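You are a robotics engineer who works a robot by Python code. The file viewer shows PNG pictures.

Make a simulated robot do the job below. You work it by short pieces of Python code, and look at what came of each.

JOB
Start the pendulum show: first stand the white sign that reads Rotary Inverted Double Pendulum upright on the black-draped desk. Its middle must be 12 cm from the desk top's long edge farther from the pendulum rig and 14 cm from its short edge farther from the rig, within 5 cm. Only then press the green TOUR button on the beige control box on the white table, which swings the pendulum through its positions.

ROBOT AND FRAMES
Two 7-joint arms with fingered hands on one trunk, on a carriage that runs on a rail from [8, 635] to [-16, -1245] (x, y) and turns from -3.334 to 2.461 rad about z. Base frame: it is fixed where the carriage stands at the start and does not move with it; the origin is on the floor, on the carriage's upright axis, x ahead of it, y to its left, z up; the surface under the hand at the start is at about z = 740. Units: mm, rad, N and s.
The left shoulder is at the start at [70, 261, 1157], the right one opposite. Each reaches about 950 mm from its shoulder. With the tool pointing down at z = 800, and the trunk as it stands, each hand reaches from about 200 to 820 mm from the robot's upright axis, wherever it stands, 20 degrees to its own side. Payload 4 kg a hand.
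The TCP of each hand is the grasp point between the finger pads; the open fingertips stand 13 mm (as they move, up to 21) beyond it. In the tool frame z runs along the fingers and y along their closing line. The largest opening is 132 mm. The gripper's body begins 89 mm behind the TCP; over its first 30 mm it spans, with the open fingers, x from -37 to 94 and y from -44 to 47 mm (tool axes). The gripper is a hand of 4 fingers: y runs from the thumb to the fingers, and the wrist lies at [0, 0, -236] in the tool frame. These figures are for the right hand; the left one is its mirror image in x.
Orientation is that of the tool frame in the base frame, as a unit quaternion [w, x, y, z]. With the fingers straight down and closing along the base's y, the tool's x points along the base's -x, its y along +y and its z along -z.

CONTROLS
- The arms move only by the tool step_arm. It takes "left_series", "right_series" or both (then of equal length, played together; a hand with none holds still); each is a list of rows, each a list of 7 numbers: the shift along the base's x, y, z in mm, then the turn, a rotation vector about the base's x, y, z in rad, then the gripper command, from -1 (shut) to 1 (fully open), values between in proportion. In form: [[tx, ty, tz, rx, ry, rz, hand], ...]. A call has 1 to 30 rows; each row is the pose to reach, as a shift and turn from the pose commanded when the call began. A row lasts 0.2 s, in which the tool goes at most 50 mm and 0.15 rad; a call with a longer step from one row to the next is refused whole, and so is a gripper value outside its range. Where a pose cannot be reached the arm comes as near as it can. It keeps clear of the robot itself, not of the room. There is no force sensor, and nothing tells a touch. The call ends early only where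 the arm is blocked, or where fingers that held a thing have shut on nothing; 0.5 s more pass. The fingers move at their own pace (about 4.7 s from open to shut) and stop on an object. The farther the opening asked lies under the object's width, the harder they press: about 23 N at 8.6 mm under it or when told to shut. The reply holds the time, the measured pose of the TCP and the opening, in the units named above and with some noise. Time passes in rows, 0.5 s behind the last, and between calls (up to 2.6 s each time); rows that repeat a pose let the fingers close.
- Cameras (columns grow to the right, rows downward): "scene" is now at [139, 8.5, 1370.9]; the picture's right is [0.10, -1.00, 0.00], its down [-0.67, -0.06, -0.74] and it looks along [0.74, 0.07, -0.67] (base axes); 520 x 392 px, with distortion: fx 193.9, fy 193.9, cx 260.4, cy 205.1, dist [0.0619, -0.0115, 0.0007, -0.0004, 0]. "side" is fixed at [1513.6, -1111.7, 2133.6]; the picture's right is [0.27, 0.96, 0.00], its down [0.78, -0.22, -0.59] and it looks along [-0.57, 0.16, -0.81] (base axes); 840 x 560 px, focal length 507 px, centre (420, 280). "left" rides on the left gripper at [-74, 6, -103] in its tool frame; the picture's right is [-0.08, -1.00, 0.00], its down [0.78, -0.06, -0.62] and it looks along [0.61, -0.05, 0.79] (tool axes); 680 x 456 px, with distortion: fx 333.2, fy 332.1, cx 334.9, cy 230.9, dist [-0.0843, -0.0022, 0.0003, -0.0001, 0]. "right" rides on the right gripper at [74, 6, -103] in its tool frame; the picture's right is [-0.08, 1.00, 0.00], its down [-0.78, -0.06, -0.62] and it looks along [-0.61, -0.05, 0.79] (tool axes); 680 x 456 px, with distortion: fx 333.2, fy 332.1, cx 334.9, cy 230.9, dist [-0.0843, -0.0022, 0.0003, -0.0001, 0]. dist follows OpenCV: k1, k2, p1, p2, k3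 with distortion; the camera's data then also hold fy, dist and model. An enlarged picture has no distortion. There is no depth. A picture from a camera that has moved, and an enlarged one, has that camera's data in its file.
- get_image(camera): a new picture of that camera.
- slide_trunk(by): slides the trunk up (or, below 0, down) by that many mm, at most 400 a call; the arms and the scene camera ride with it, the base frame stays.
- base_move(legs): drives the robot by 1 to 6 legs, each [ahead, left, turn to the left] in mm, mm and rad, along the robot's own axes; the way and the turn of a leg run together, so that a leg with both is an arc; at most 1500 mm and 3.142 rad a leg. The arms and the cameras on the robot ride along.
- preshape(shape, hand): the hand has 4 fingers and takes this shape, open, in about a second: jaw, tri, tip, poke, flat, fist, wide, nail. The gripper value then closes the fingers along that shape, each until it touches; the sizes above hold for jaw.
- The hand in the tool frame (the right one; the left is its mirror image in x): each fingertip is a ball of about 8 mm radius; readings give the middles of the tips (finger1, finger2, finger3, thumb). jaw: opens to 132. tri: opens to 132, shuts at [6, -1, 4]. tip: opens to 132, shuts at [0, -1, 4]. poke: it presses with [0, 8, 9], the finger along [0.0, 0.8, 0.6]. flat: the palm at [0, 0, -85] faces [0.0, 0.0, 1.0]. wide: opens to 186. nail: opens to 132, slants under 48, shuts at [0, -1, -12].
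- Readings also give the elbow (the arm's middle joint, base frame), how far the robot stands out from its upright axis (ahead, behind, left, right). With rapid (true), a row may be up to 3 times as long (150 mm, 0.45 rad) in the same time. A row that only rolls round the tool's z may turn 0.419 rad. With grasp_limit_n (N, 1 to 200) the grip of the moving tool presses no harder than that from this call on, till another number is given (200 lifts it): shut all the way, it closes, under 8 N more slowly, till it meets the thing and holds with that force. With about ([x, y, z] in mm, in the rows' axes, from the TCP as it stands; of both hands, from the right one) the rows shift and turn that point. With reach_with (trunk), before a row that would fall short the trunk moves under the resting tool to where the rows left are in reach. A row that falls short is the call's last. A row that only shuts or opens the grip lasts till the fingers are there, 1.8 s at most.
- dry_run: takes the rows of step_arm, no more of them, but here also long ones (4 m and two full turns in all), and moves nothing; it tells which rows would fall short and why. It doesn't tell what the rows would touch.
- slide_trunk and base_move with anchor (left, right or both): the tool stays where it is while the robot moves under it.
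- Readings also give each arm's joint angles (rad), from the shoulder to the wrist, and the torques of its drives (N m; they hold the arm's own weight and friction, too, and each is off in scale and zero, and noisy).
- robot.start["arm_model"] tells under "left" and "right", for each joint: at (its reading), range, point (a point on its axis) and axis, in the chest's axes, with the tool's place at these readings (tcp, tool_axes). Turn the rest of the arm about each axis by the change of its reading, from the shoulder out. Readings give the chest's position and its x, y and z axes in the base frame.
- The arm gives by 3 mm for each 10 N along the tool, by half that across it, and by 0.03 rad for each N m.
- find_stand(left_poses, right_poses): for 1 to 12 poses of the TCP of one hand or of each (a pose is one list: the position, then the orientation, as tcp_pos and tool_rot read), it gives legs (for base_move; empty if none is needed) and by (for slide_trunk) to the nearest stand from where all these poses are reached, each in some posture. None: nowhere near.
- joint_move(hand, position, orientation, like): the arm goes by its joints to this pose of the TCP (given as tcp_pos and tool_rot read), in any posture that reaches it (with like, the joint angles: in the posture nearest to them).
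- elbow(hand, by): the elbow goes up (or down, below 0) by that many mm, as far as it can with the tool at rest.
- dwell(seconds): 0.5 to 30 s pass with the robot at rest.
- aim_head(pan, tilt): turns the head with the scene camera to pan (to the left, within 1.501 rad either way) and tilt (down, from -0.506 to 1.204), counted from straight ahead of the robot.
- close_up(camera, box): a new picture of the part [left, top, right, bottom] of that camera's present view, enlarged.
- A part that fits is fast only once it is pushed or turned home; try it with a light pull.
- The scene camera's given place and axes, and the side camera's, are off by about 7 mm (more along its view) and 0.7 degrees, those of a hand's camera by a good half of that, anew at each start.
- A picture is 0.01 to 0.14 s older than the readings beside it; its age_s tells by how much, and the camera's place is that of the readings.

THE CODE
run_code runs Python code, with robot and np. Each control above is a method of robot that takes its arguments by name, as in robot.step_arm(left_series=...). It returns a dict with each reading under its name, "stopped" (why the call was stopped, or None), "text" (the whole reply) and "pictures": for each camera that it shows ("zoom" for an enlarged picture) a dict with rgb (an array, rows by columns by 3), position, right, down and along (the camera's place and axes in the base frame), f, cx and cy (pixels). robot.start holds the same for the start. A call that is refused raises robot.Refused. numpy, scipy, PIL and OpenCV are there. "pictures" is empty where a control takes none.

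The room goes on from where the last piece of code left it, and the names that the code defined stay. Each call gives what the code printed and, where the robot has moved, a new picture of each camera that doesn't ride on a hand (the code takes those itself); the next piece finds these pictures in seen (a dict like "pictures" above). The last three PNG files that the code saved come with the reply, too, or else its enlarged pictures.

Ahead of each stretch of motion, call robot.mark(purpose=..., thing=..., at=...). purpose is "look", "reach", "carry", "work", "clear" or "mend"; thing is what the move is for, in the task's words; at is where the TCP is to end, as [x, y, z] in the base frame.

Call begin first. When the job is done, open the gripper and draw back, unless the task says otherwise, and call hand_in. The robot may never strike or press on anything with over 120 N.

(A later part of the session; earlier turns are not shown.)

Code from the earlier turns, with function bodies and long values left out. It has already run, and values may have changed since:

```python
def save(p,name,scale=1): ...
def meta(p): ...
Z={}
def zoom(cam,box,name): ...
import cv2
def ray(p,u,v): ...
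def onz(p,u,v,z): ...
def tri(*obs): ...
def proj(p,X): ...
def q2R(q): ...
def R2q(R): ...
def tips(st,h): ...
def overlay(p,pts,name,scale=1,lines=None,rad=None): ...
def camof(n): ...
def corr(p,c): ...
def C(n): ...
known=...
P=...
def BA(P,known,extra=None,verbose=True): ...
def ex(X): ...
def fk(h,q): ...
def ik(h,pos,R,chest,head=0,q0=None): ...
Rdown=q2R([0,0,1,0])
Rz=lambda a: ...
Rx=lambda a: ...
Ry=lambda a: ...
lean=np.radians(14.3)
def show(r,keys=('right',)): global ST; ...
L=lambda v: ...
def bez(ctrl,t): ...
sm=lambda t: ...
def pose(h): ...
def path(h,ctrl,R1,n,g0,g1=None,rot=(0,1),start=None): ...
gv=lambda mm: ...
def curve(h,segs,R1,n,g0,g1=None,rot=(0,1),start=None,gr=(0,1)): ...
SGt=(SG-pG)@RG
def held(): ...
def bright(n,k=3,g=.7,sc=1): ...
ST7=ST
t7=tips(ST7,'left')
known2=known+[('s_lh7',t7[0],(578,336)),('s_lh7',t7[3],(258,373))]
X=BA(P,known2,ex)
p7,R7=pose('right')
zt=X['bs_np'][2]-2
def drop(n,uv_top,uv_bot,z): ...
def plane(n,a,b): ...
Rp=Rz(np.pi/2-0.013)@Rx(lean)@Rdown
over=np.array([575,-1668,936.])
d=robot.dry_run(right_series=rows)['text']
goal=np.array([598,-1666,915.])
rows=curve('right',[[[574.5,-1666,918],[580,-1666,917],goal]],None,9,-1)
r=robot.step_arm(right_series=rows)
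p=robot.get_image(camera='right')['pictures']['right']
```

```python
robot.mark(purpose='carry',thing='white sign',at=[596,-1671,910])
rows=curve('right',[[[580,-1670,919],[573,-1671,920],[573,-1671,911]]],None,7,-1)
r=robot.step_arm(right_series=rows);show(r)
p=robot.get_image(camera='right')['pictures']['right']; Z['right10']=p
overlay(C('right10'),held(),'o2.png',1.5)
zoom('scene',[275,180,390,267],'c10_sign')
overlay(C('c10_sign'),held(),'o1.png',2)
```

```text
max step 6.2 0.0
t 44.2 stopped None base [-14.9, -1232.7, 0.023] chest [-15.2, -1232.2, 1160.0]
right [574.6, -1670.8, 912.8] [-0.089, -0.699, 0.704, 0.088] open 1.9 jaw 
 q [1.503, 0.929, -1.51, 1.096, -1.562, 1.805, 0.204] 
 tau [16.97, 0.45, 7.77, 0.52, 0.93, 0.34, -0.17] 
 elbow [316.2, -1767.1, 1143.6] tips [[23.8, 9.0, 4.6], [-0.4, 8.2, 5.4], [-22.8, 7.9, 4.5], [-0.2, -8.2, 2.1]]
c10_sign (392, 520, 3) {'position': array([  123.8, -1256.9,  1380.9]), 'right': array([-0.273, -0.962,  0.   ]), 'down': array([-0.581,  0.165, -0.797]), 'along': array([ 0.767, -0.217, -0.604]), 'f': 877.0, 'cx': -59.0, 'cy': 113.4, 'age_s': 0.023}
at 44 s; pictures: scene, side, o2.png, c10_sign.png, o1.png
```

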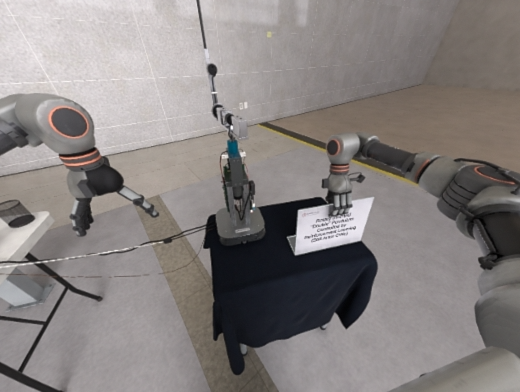

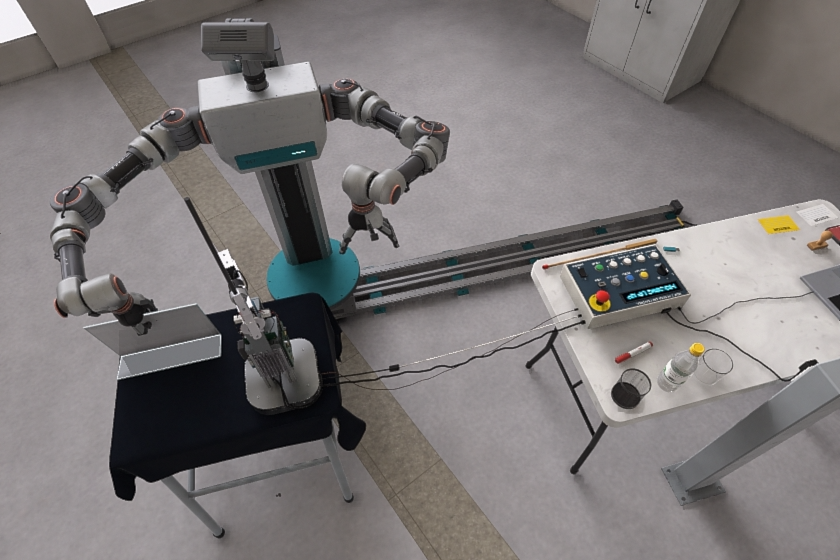

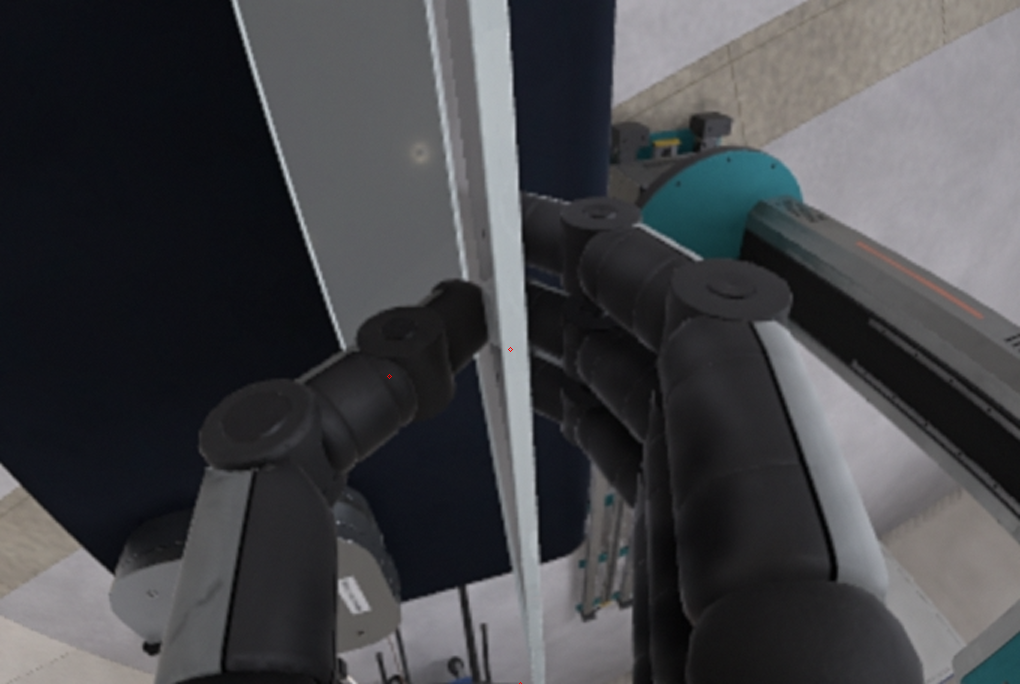

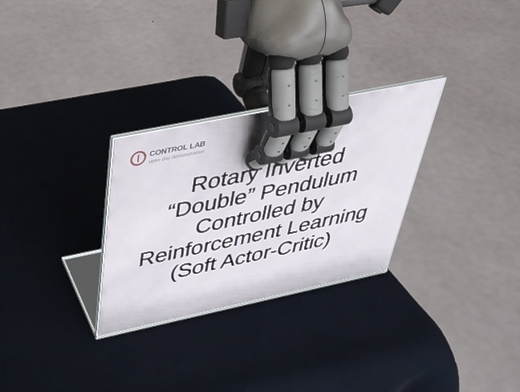

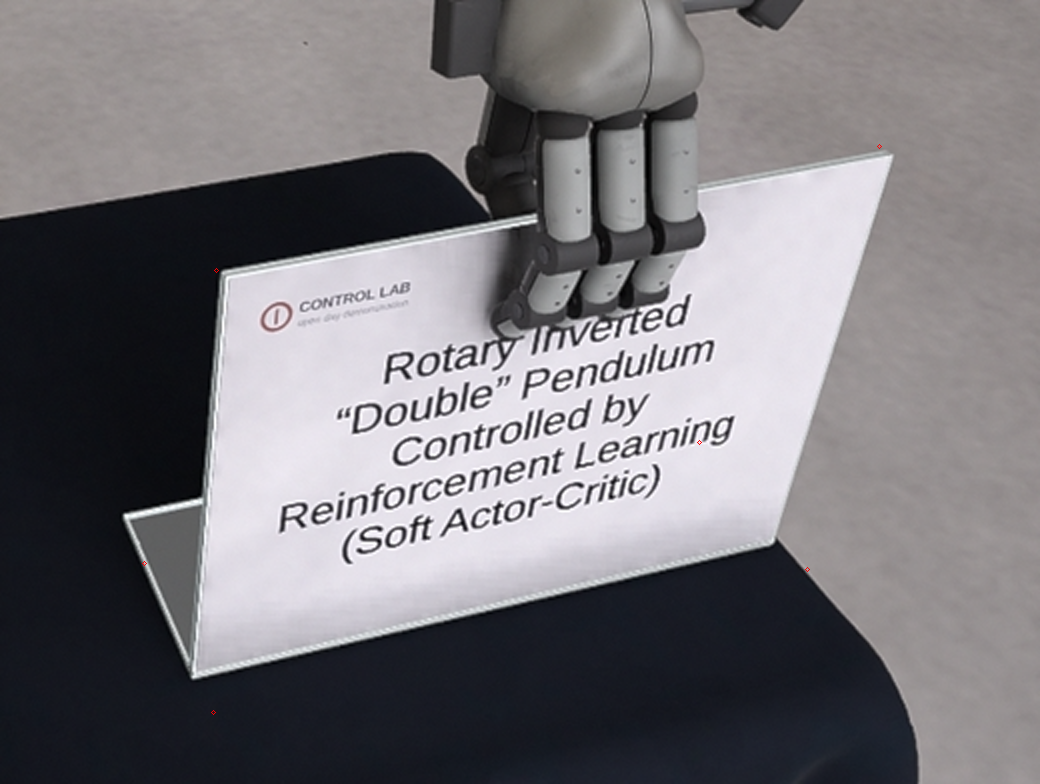

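```python
p0,_=pose('right')
rows=curve('right',[[p0+[10,0,-2.2],p0+[22,0,-4.8]]],None,5,-1)
r=robot.step_arm(right_series=rows);show(r)
p=robot.get_image(camera='right')['pictures']['right']; Z['right11']=p
overlay(C('right11'),held(),'o2.png',1.5)
zoom('scene',[275,180,390,267],'c11_sign')
overlay(C('c11_sign'),held(),'o1.png',2)
print(held())
```

```text
max step 6.7 0.0
t 45.7 stopped None base [-14.8, -1232.7, 0.023] chest [-17.0, -1233.0, 1158.8]
right [595.1, -1670.9, 909.3] [-0.089, -0.699, 0.704, 0.089] open 2.0 jaw 
 q [1.504, 0.864, -1.513, 0.976, -1.576, 1.803, 0.148] 
 tau [17.22, 0.27, 6.99, 0.41, 0.7, 0.19, -0.19] 
 elbow [331.7, -1749.5, 1142.7] tips [[23.8, 9.0, 4.6], [-0.4, 8.2, 5.4], [-22.8, 7.9, 4.5], [-0.2, -8.2, 2.1]]
c11_sign (392, 520, 3) {'position': array([  123.6, -1256.7,  1380.9]), 'right': array([-0.273, -0.962,  0.   ]), 'down': array([-0.581,  0.165, -0.797]), 'along': array([ 0.767, -0.217, -0.604]), 'f': 877.0, 'cx': -59.0, 'cy': 113.4, 'age_s': 0.041}
[[  603.11  -1822.042   948.286]
 [  605.606 -1522.849   946.925]
 [  552.688 -1521.862   740.63 ]
 [  550.191 -1821.056   741.991]
 [  634.991 -1823.219   743.801]
 [  638.713 -1524.329   742.053]]
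at 47 s; pictures: scene, side, o2.png, c11_sign.png, o1.png
```

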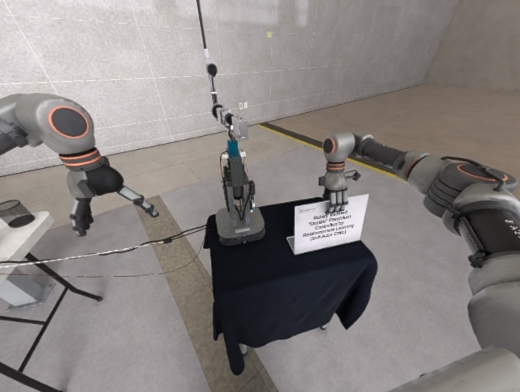

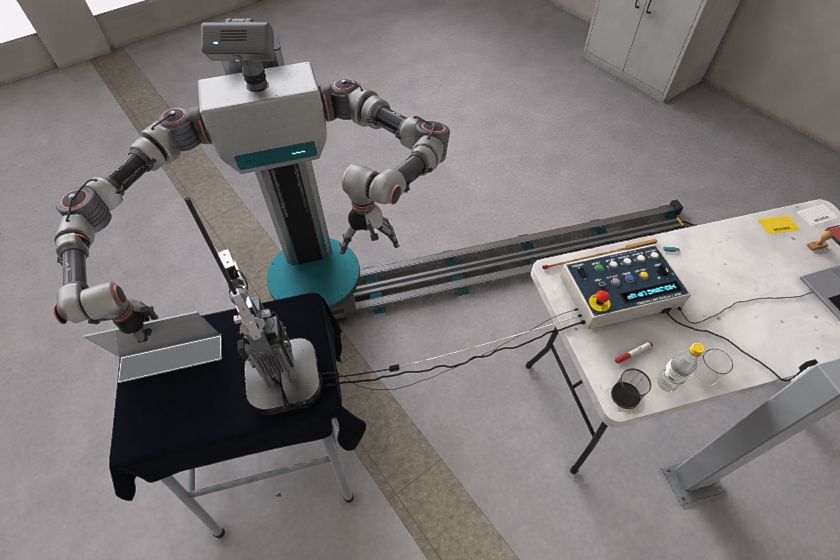

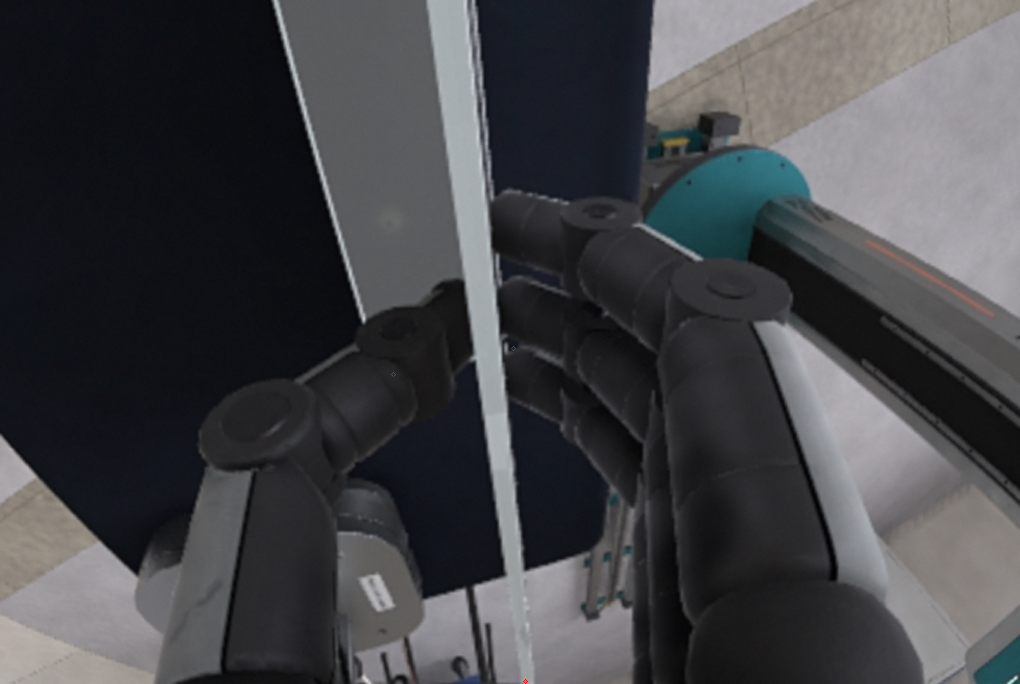

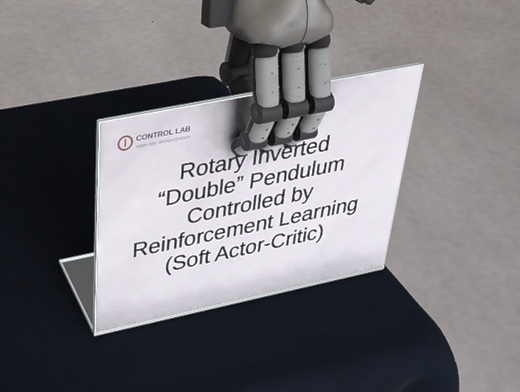

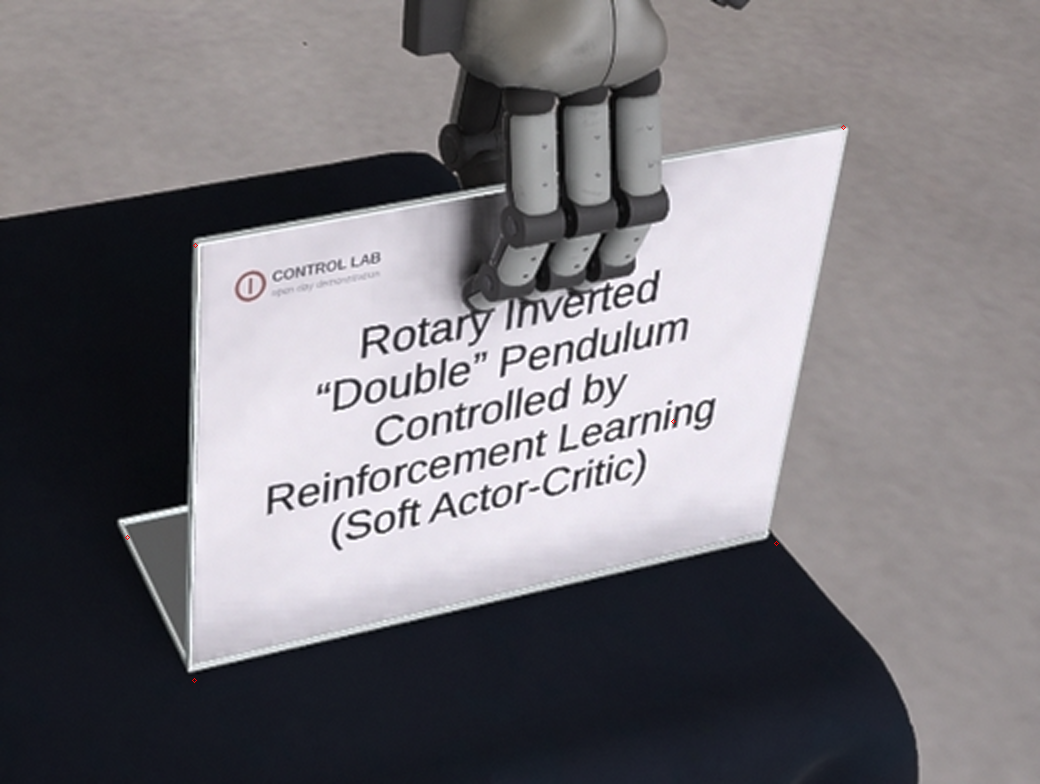

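```python
p0,R0=pose('right')
back=np.array([420,-1580,1020.])
up=p0-65*R0[:,2]
Rb=Rz(np.pi/2-0.013)@Rdown
rows=curve('right',[[up],[up-55*R0[:,2],[540,-1640,1025],back]],Rb,14,gv(50),gv(80),rot=(.3,1))
d=robot.dry_run(right_series=rows)['text'];print(d)
if 'every row is in reach' in d:
    robot.mark(purpose='clear',thing='white sign',at=L(back))
    r=robot.step_arm(right_series=[[0,0,0,0,0,0,gv(46)]]);show(r)
    if r['right_opening']>30:
        r=robot.step_arm(right_series=rows);show(r)
    zoom('scene',[200,175,400,325],'c12_desk')
    zoom('side',[75,280,255,400],'s_sign12')
    bright('c12_desk',1.2,.6,2);bright('s_sign12',1.2,.7)
```

```text
max step 32.5 0.038
every row is in reach
right fingertips at the last pose, as now bent (base frame): [[412.0, -1602.0, 1012.0], [412.0, -1579.0, 1012.0], [413.0, -1556.0, 1012.0], [428.0, -1580.0, 1015.0]]
t 48.2 stopped None base [-14.8, -1232.7, 0.023] chest [-16.7, -1233.3, 1158.8]
right [594.7, -1671.4, 907.3] [-0.089, -0.699, 0.704, 0.088] open 48.6 jaw 
 q [1.501, 0.866, -1.513, 0.981, -1.576, 1.798, 0.15] 
 tau [19.56, 0.67, 8.19, 0.59, 0.99, 0.36, -0.16] 
 elbow [331.0, -1750.1, 1141.9] tips [[22.7, 30.3, 4.8], [0.3, 30.3, 5.2], [-23.1, 30.0, 5.3], [0.6, -35.3, 3.5]]
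t 51.5 stopped None base [-14.9, -1232.7, 0.023] chest [-15.9, -1233.2, 1156.4]
right [419.6, -1578.8, 1015.6] [0.003, -0.7, 0.714, 0.0] open 77.3 jaw 
 q [1.761, 1.251, -1.513, 1.991, -1.417, 1.756, 0.799] 
 tau [10.82, -3.35, 8.94, -0.68, 1.05, 0.0, -0.14] 
 elbow [209.8, -1833.2, 1186.7] tips [[22.6, 47.1, 4.7], [0.3, 47.2, 4.6], [-23.2, 47.5, 5.4], [-0.4, -48.5, 3.5]]
c12_desk (392, 520, 3) {'position': array([  124.2, -1256.8,  1377.5]), 'right': array([-0.273, -0.962,  0.   ]), 'down': array([-0.581,  0.165, -0.797]), 'along': array([ 0.767, -0.217, -0.604]), 'f': 514.9, 'cx': 159.1, 'cy': 80.1, 'age_s': 0.032}
s_sign12 (560, 840, 3) {'position': array([ 1513.6, -1111.7,  2133.6]), 'right': array([0.269, 0.963, 0.   ]), 'down': array([ 0.777, -0.217, -0.592]), 'along': array([-0.57 ,  0.159, -0.806]), 'f': 2364.0, 'cx': 1610.0, 'cy': 0.0, 'age_s': 0.08}
at 53 s; pictures: scene, side, s_sign12.png, c12_desk_b.png, s_sign12_b.png
```

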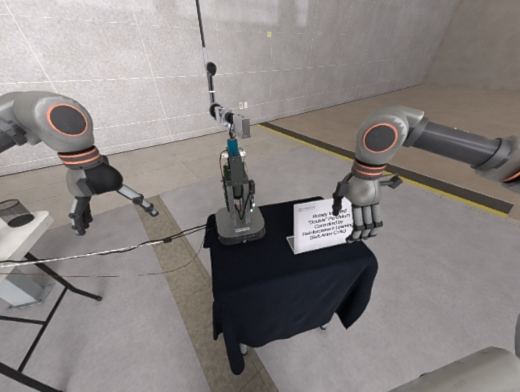

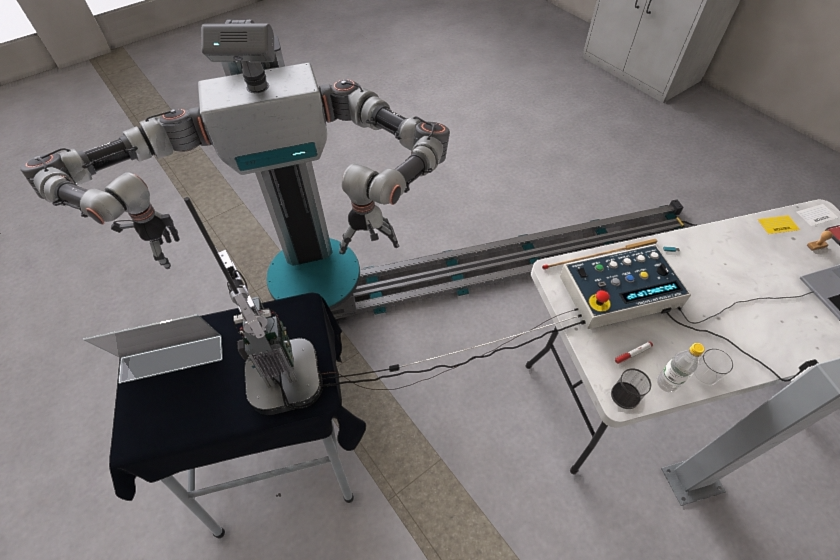

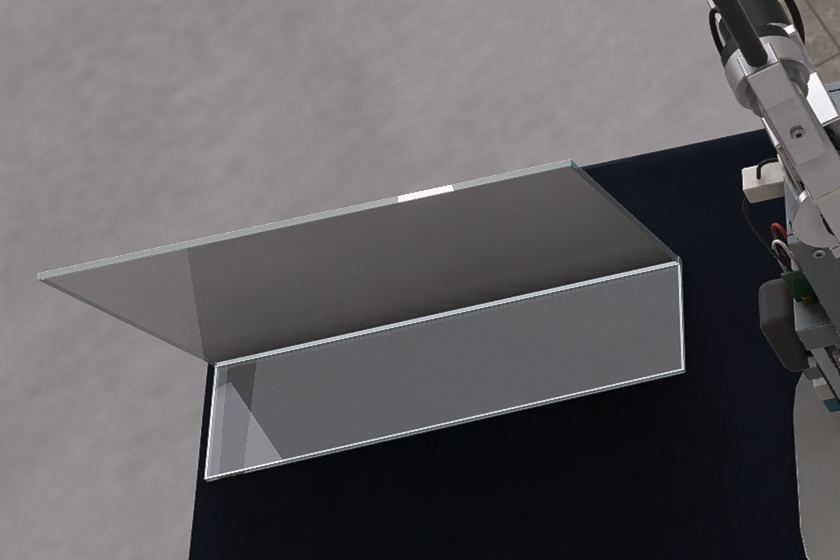

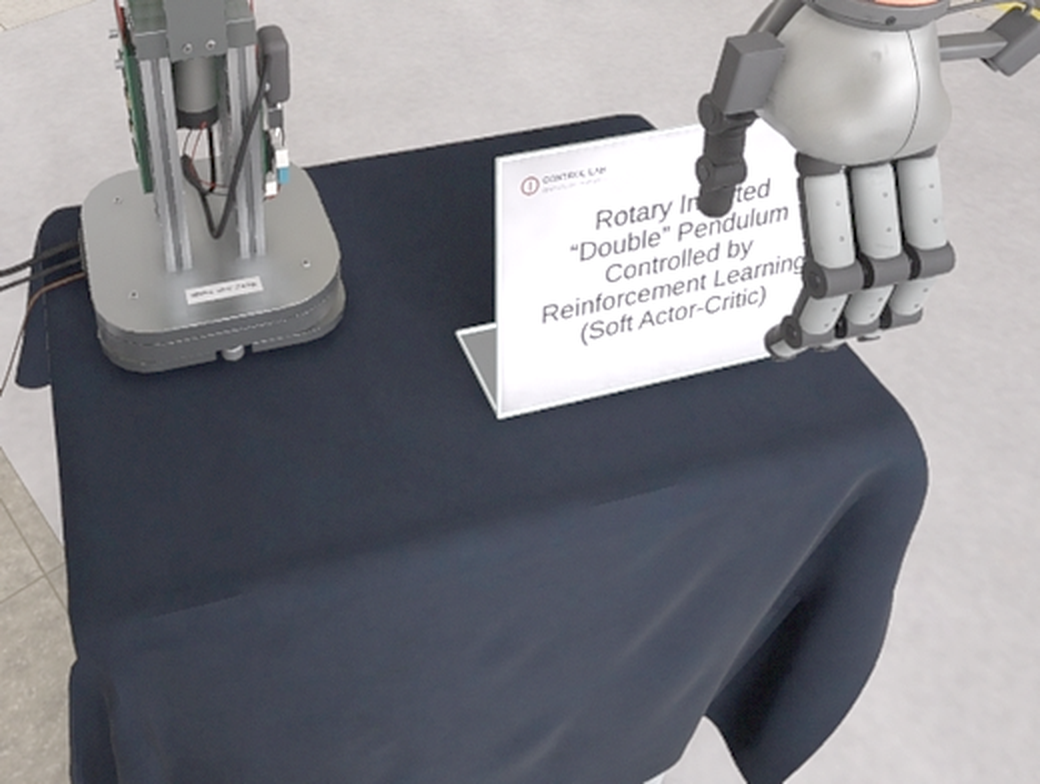

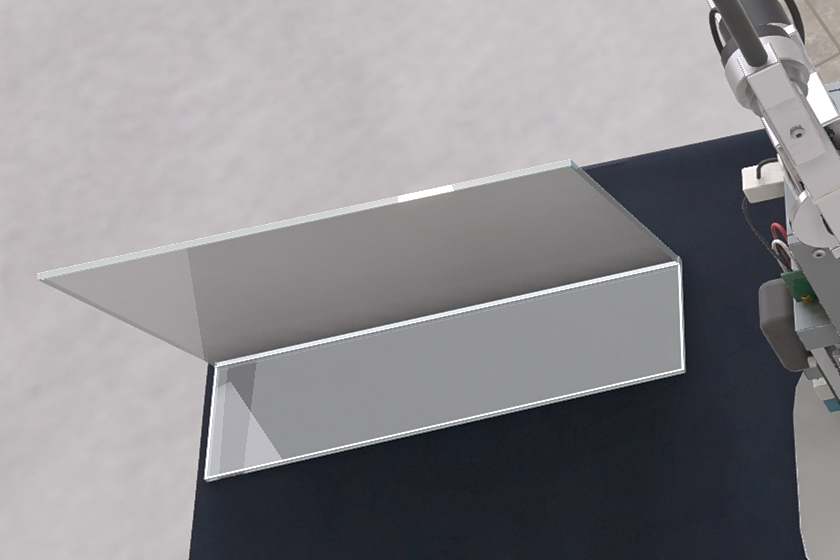

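```python
a,b=C('s_sign12'),C('c12_desk')
print('top+y',tri((a,573,163),(b,248,78.5)),'bot+y',tri((a,679,261),(b,249.5,208.5)),'foot+y',tri((a,684,371),(b,227.5,166)))
F=np.array([onz(a,*uv,743) for uv in [(679,261),(684,371),(205,479),(215,363)]]);mid=F.mean(0);print(F,mid)
def dline(p,A,B):
    d=(B-A)[:2];d/=np.linalg.norm(d);v=(p-A)[:2];return abs(v[0]*d[1]-v[1]*d[0])
print('from long edge (cloth outline)',dline(mid,onz(C('s_d1'),250,265,740),onz(C('s_d1'),740,163,740)))
print('from short edge (cloth outline)',dline(mid,onz(C('s_d1'),115,380,740),onz(C('s_d2'),80,260,740)))
```

```text
top+y (array([  614.833, -1521.876,   948.334]), [0.3, 0.3]) bot+y (array([  559.428, -1523.574,   739.539]), [0.7, 0.7]) foot+y (array([  647.799, -1522.531,   742.13 ]), [1.0, 1.0])
[[  561.561 -1523.309   743.   ]
 [  648.064 -1523.305   743.   ]
 [  644.351 -1824.071   743.   ]
 [  558.152 -1824.045   743.   ]] [  603.032 -1673.683   743.   ]
from long edge (cloth outline) 140.90442530582618
from short edge (cloth outline) 157.14336692113827
at 53 s; pictures: none, as the robot has not moved
```

```python
btn=X['tour'].copy()
robot.mark(purpose='reach',thing='green TOUR button',at=L(btn+[0,0,12]))
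r=robot.base_move(legs=[[26,730,-0.023]]);show(r,('left','right'))
r=robot.preshape(shape='poke',hand='left');show(r,('left',))
p=robot.get_image(camera='left')['pictures']['left']; Z['left13']=p
overlay(C('left13'),tips(r,'left'),'o2.png',1.3,rad=8)
c=proj(C('side0'),np.array(r['left_tcp_pos'])+[0,0,60])[0]
zoom('side',[int(c[0]-70),int(c[1]-47),int(c[0]+70),int(c[1]+46)],'s_poke')
zoom('scene',[30,135,190,255],'c13_poke')
overlay(C('left13'),tips(r,'left'),'o2.png',1.3,rad=8)
overlay(C('s_poke'),tips(r,'left'),'o3.png',1,rad=8)
overlay(C('c13_poke'),np.vstack([tips(r,'left'),btn]),'o1.png',2,rad=8)
```

```text
t 56.9 stopped None base [-10.0, -502.1, 0.015] chest [-6.5, -503.7, 1156.3]
left [584.1, -290.8, 1043.3] [-0.001, -0.008, 1.0, -0.001] open 131.8 jaw 
 q [1.637, 0.606, -1.325, 1.377, -1.571, 1.861, -0.792] 
 tau [22.0, -0.91, 9.44, 0.39, 0.72, -0.06, -0.14] 
 elbow [378.8, -43.5, 1184.2] tips [[-23.0, 73.9, 5.2], [0.1, 73.9, 5.5], [22.5, 73.5, 5.4], [-0.6, -76.4, 4.0]]
right [426.6, -852.0, 1016.9] [0.003, -0.698, 0.716, 0.0] open 77.7 jaw 
 q [1.761, 1.248, -1.513, 1.99, -1.417, 1.758, 0.801] 
 tau [10.16, -2.47, 9.07, -0.79, 1.11, 0.14, -0.2] 
 elbow [217.1, -1101.2, 1187.6] tips [[22.6, 47.1, 4.7], [0.3, 47.2, 4.6], [-23.2, 47.5, 5.4], [-0.4, -48.5, 3.5]]
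t 58.5 stopped None base [-10.0, -501.7, 0.015] chest [-6.6, -502.0, 1156.0]
left [584.8, -289.1, 1042.8] [-0.001, -0.008, 1.0, -0.001] open 0.0 poke 
 q [1.637, 0.606, -1.325, 1.377, -1.571, 1.861, -0.792] 
 tau [21.66, -0.67, 9.69, 0.64, 0.82, -0.17, -0.12] 
 elbow [378.8, -43.5, 1184.2] tips [[-22.9, 8.3, -31.1], [1.0, 13.5, -27.2], [22.5, 8.3, -31.1], [-0.5, 0.1, 4.3]]
s_poke (560, 840, 3) {'position': array([ 1513.6, -1111.7,  2133.6]), 'right': array([0.269, 0.963, 0.   ]), 'down': array([ 0.777, -0.217, -0.592]), 'along': array([-0.57 ,  0.159, -0.806]), 'f': 3039.4, 'cx': -720.0, 'cy': 871.0, 'age_s': 0.051}
c13_poke (392, 520, 3) {'position': array([ 133. , -526.6, 1377.5]), 'right': array([-0.28, -0.96,  0.  ]), 'down': array([-0.58 ,  0.169, -0.797]), 'along': array([ 0.765, -0.223, -0.604]), 'f': 641.3, 'cx': 733.7, 'cy': 228.5, 'age_s': 0.041}
at 59 s; pictures: scene, side, o2.png, o3.png, o1.png
```

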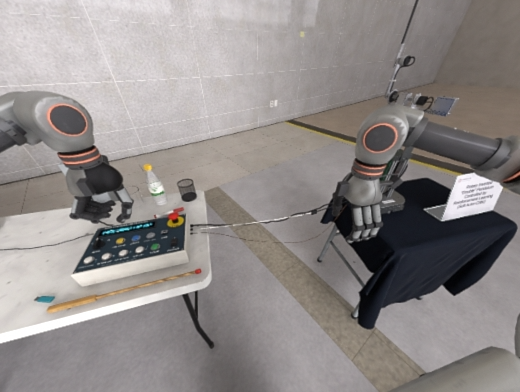

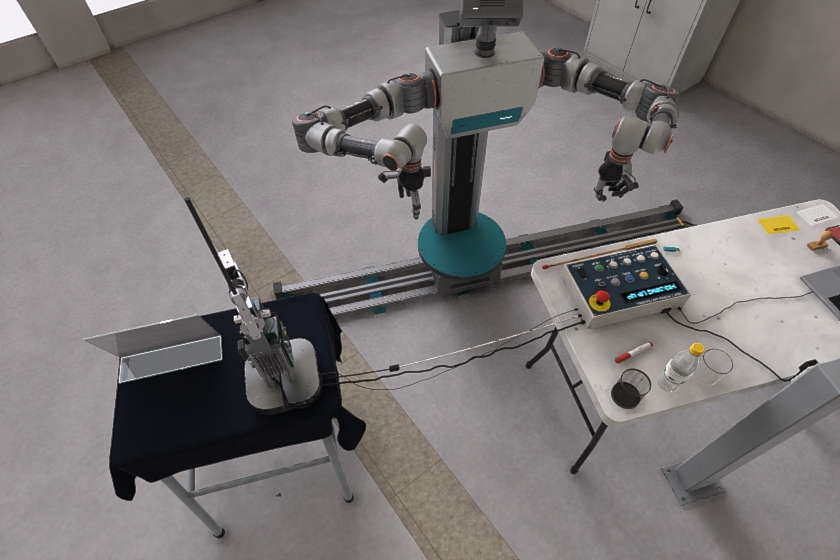

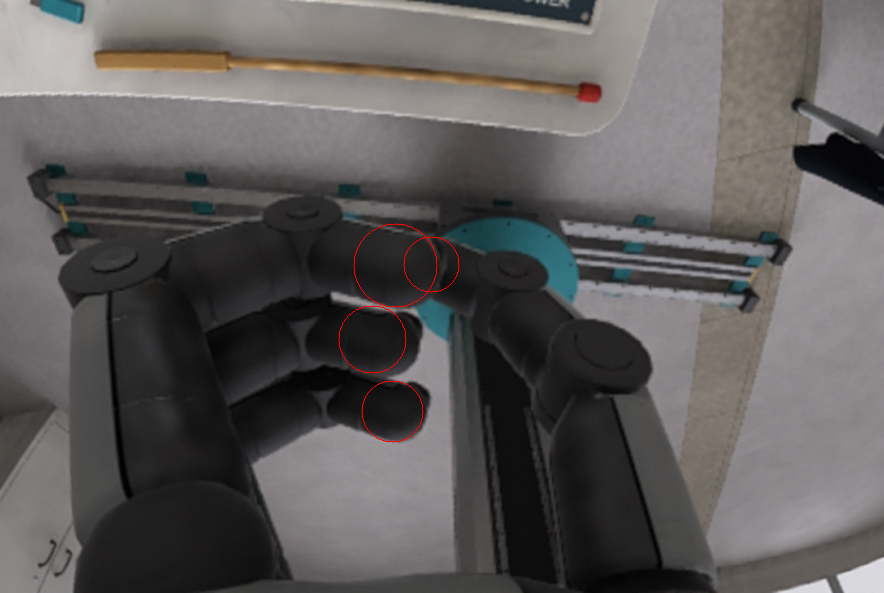

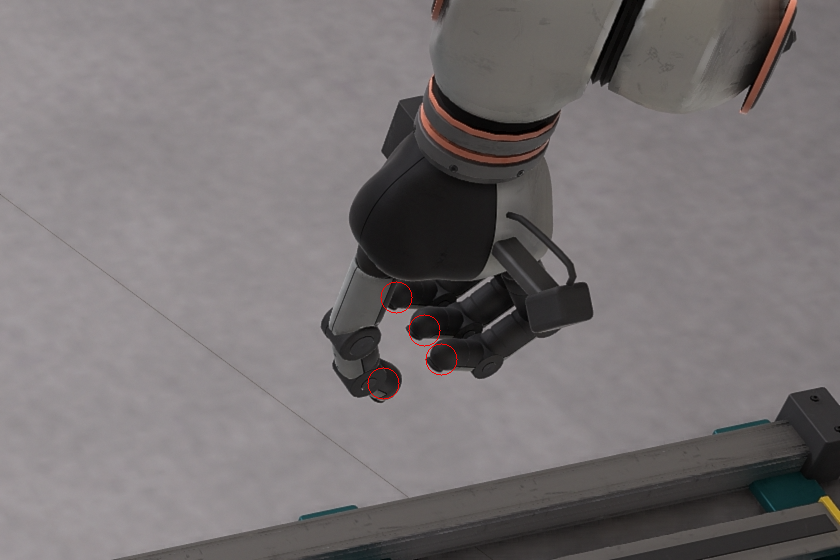

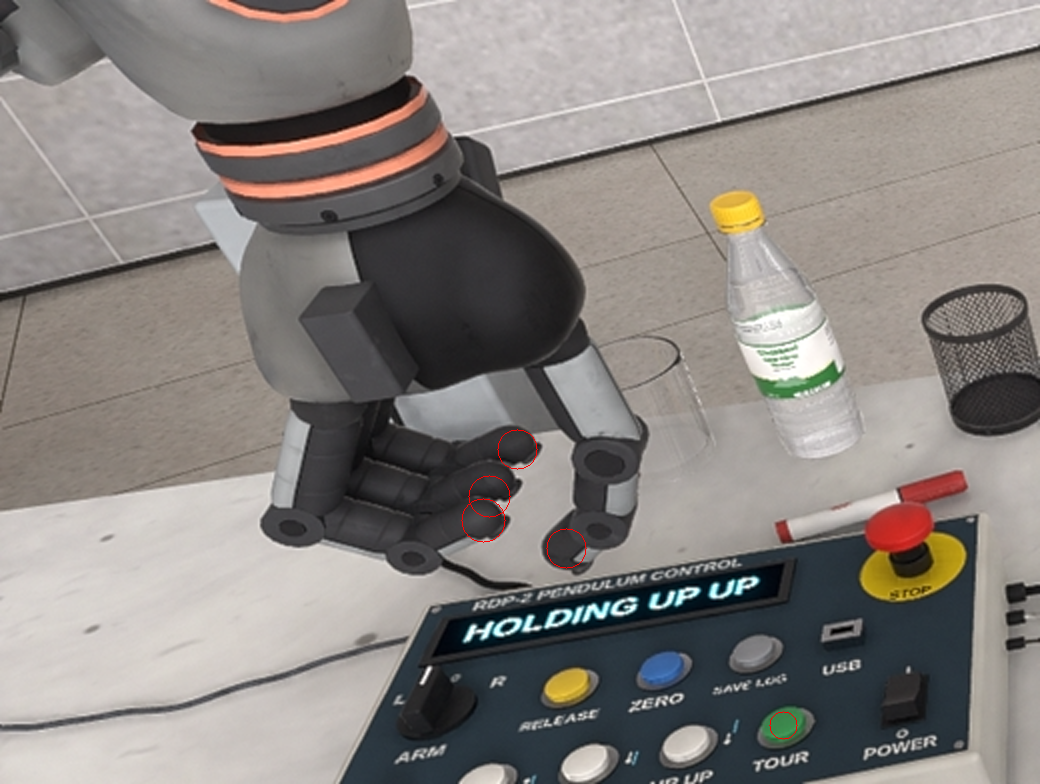

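```python
Rl=pose('left')[1]
tipT=np.array([-0.5,0.1,4.3])
touch=btn+[0,0,8.5]-Rl@tipT
hover=touch+[0,0,14]
rows=curve('left',[[hover+[0,0,95],hover]],None,11,1)
d=robot.dry_run(left_series=rows)['text'];print(d)
if 'every row is in reach' in d:
    robot.mark(purpose='reach',thing='green TOUR button',at=L(hover))
    r=robot.step_arm(left_series=rows);show(r,('left',))
    print(tips(r,'left')-btn)
    p=robot.get_image(camera='left')['pictures']['left']; Z['left14']=p
    zoom('side',[545,225,685,318],'s_hover')
    zoom('scene',[105,205,192,270],'c14_hover')
    pts=np.vstack([tips(r,'left')[3],btn])
    overlay(C('left14'),pts,'o2.png',1.3,rad=8)
    overlay(C('s_hover'),pts,'o3.png',1,rad=8)
    overlay(C('c14_hover'),pts,'o1.png',2,rad=8)
```

```text
max step 30.6 0.0
every row is in reach
left fingertips at the last pose, as now bent (base frame): [[707.0, -279.0, 881.0], [684.0, -278.0, 881.0], [661.0, -279.0, 881.0], [684.0, -291.0, 844.0]]
t 61.8 stopped None base [-10.0, -501.7, 0.015] chest [-6.4, -500.9, 1155.6]
left [683.9, -289.3, 848.8] [-0.001, -0.008, 1.0, -0.001] open 0.0 poke 
 q [1.426, 0.422, -1.485, 0.913, -1.691, 1.511, -1.082] 
 tau [24.81, 0.56, 8.55, 1.69, 0.78, -0.21, -0.1] 
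 elbow [406.4, -108.4, 1111.4] tips [[-23.3, 10.7, -33.1], [0.0, 11.2, -32.5], [23.1, 11.6, -32.8], [-0.5, 0.1, 4.3]]
[[ 21.925  10.448  60.778]
 [ -1.381  10.574  60.224]
 [-24.483  10.605  60.569]
 [ -0.776  -0.591  23.445]]
s_hover (560, 840, 3) {'position': array([ 1513.6, -1111.7,  2133.6]), 'right': array([0.269, 0.963, 0.   ]), 'down': array([ 0.777, -0.217, -0.592]), 'along': array([-0.57 ,  0.159, -0.806]), 'f': 3039.4, 'cx': -750.0, 'cy': 331.0, 'age_s': 0.11}
c14_hover (392, 520, 3) {'position': array([ 133. , -526.6, 1378.2]), 'right': array([-0.28, -0.96,  0.  ]), 'down': array([-0.58 ,  0.169, -0.797]), 'along': array([ 0.765, -0.223, -0.604]), 'f': 1183.6, 'cx': 924.6, 'cy': 0.9, 'age_s': 0.034}
at 62 s; pictures: scene, side, o2.png, o3.png, o1.png
```

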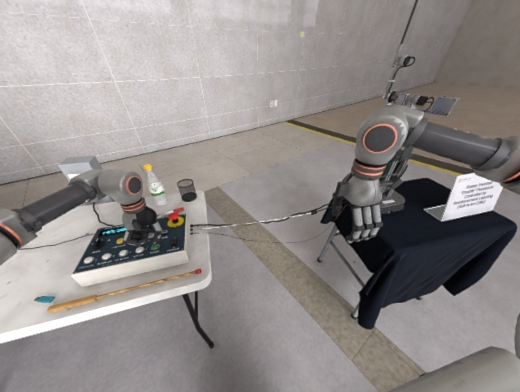

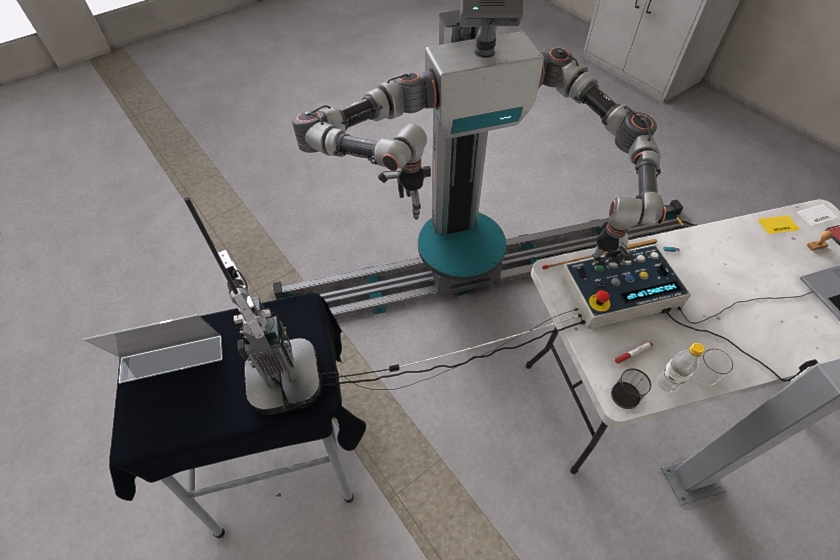

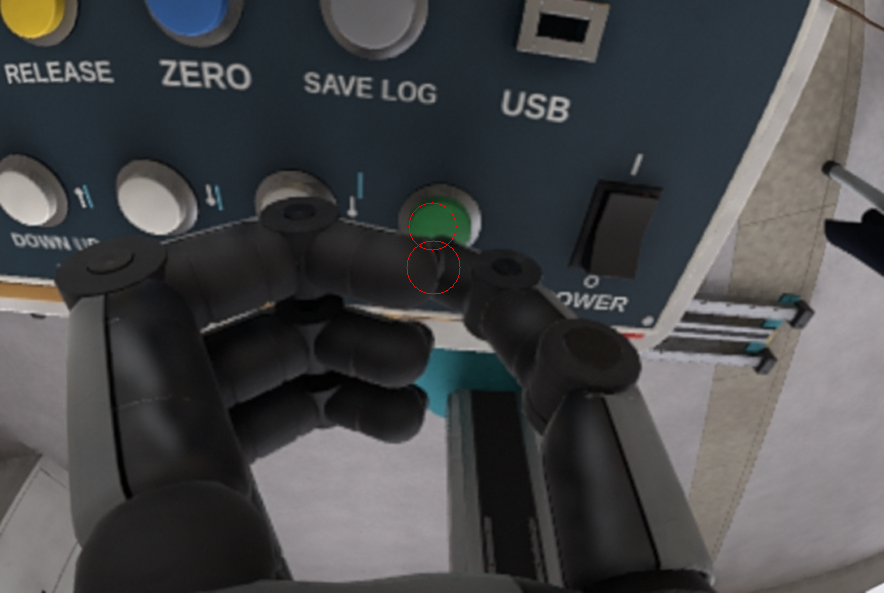

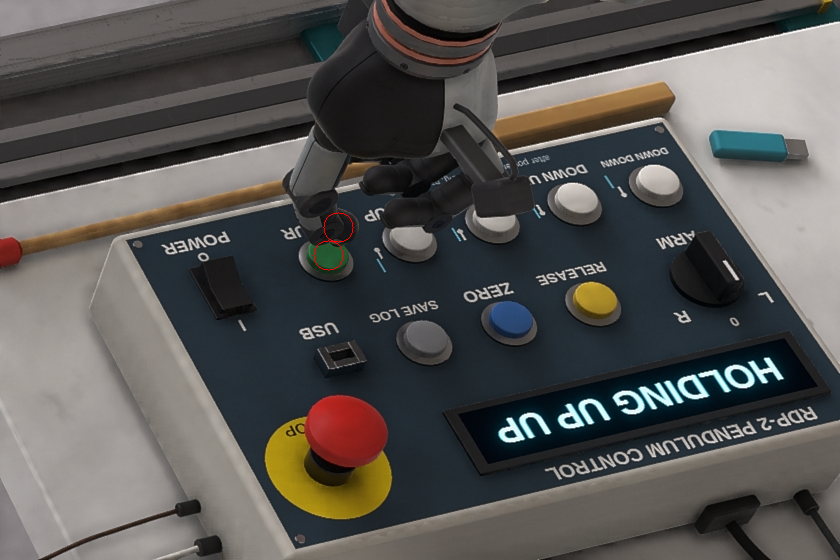

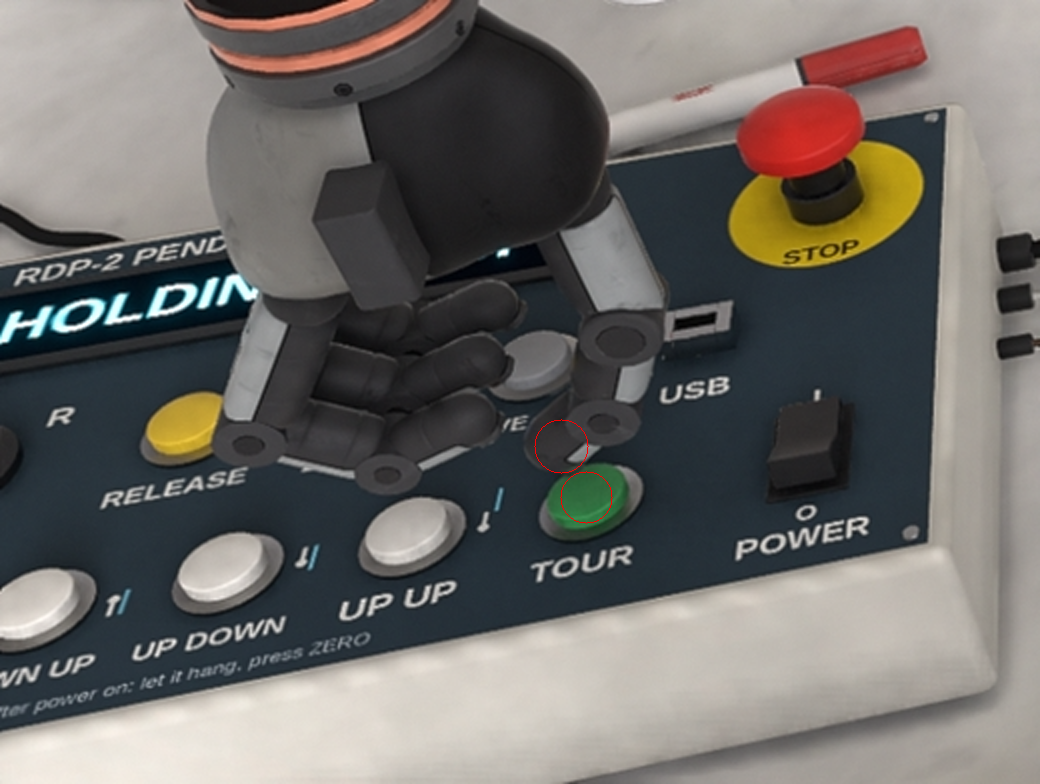

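```python
def disp(name):
    p=robot.close_up(camera='side',box=[545,225,685,318])['pictures']['zoom'];Z[name]=p;save(p,name+'.png')
    return p
def dmask(p):
    im=np.asarray(p['rgb']).astype(int);m=np.zeros(im.shape[:2],'uint8')
    cv2.fillPoly(m,[np.array([[465,415],[785,345],[815,392],[488,462]])],1)
    return (im[...,2]>170)&(m>0)
robot.mark(purpose='work',thing='green TOUR button',at=L(touch-[0,0,6]))
rows=[[0.8*min(1,k/12),1.0*min(1,k/12),-k,0,0,0,1] for k in (3,8,12,15,17.5,19.5,21)]
r=robot.step_arm(left_series=rows);show(r,('left',))
print(tips(r,'left')[3]-btn)
m0,m1=dmask(Z['s_hover']),dmask(disp('s_press'))
ch=(m0^m1).sum()/m0.sum();print('display change',ch)
if ch>0.4:
    p0,_=pose('left');end=p0+[-70,10,140]
    robot.mark(purpose='clear',thing='green TOUR button',at=L(end))
    r=robot.step_arm(left_series=curve('left',[[p0+[0,0,90],end]],None,8,1));show(r,('left',))
    disp('s_after')
```

```text
t 63.8 stopped None base [-10.0, -501.8, 0.015] chest [-7.8, -501.9, 1156.6]
left [684.1, -291.2, 834.2] [0.003, -0.007, 1.0, -0.001] open 0.0 poke 
 q [1.405, 0.415, -1.489, 0.899, -1.698, 1.484, -1.089] 
 tau [17.68, 1.75, 3.85, 0.62, 0.01, 0.61, -0.16] 
 elbow [407.2, -109.2, 1100.9] tips [[-23.3, 10.7, -33.1], [0.0, 11.2, -32.5], [23.1, 11.6, -32.8], [-0.4, 1.7, 2.4]]
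[-0.675 -0.889 10.745]
display change 1.0919825978868862
max step 30.0 0.0
t 66.6 stopped None base [-10.0, -501.7, 0.015] chest [-5.5, -500.6, 1157.2]
left [613.9, -277.6, 967.7] [0.002, -0.008, 1.0, 0.0] open 0.0 poke 
 q [1.571, 0.609, -1.433, 1.304, -1.607, 1.702, -0.878] 
 tau [21.99, -0.14, 9.95, 0.54, 0.93, -0.05, -0.17] 
 elbow [376.6, -48.4, 1162.5] tips [[-23.3, 10.7, -33.1], [0.0, 11.2, -32.5], [23.1, 11.6, -32.8], [0.2, 0.2, 3.9]]
at 67 s; pictures: scene, side, s_press.png, s_after.png
```

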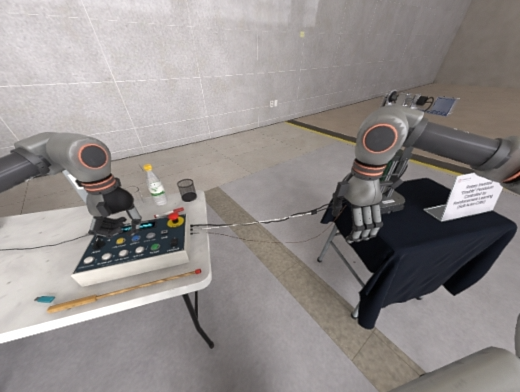

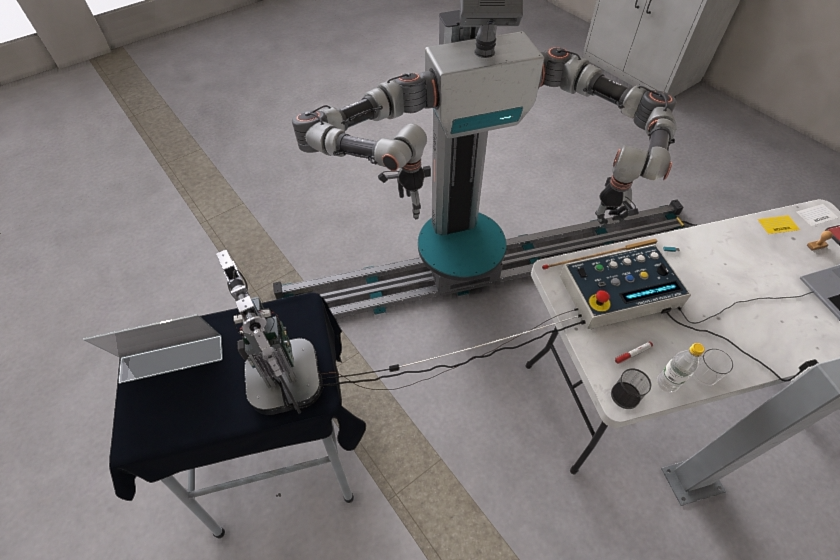

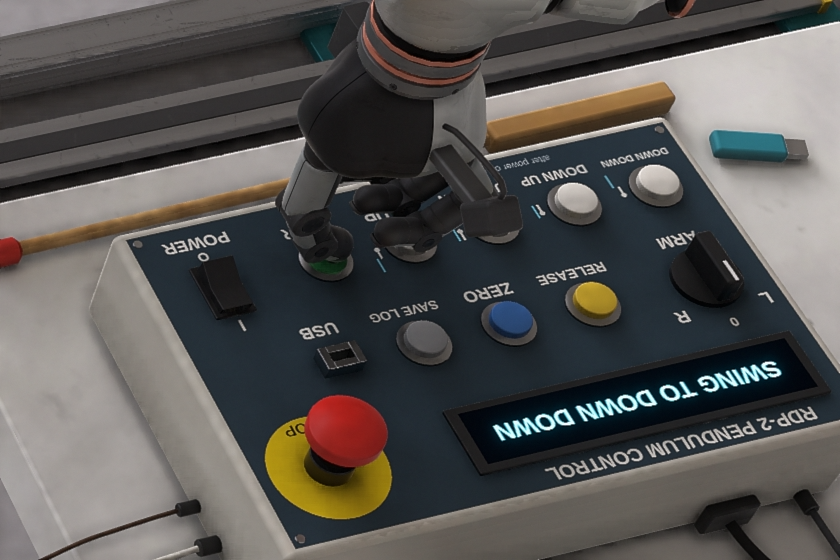

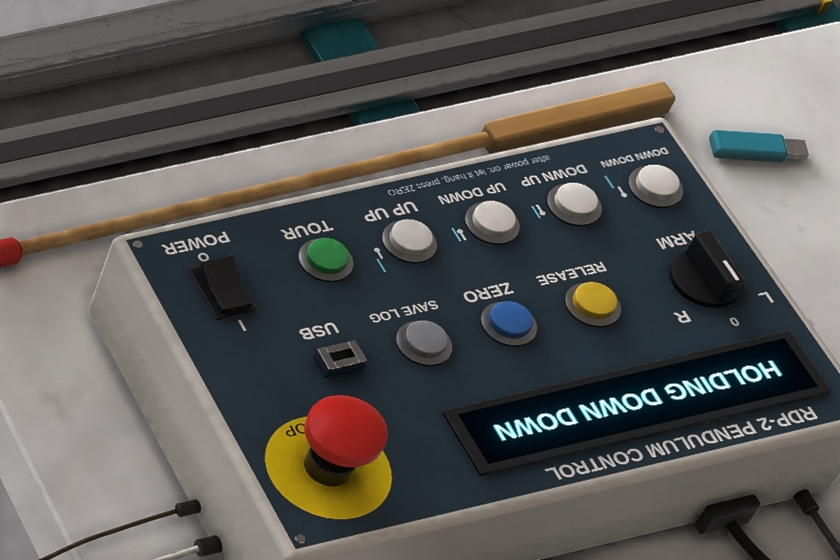

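```python
robot.mark(purpose='clear',thing='green TOUR button',at=L(ST['left_tcp_pos']))
r=robot.preshape(shape='jaw',hand='left');show(r,('left',))
tiles=[]
for i in range(8):
    r=robot.dwell(seconds=2.5)
    d=np.asarray(robot.close_up(camera='side',box=[580,250,720,343])['pictures']['zoom']['rgb'])[170:330,225:630][::-1,::-1]
    v=np.asarray(robot.get_image(camera='side')['pictures']['side']['rgb'])[170:470,50:455]
    tiles.append(np.vstack([v,d]));print(r['time_s'])
save(np.vstack([np.hstack(tiles[:4]),np.hstack(tiles[4:])]),'tour.png')
```

```text
t 67.5 stopped None base [-10.0, -501.7, 0.015] chest [-5.5, -500.5, 1157.2]
left [614.0, -277.5, 967.4] [0.001, -0.008, 1.0, 0.0] open 130.0 jaw 
 q [1.571, 0.607, -1.433, 1.302, -1.607, 1.703, -0.878] 
 tau [22.47, -0.57, 9.92, 0.93, 0.88, -0.15, -0.12] 
 elbow [382.6, -47.3, 1162.0] tips [[-22.9, 69.2, 6.0], [0.3, 68.5, 5.9], [22.8, 68.1, 6.4], [-0.4, -71.9, 4.9]]
70.3
74.1
76.6
80.4
84.3
88.1
90.8
93.7
at 95 s; pictures: scene, side, tour.png
```

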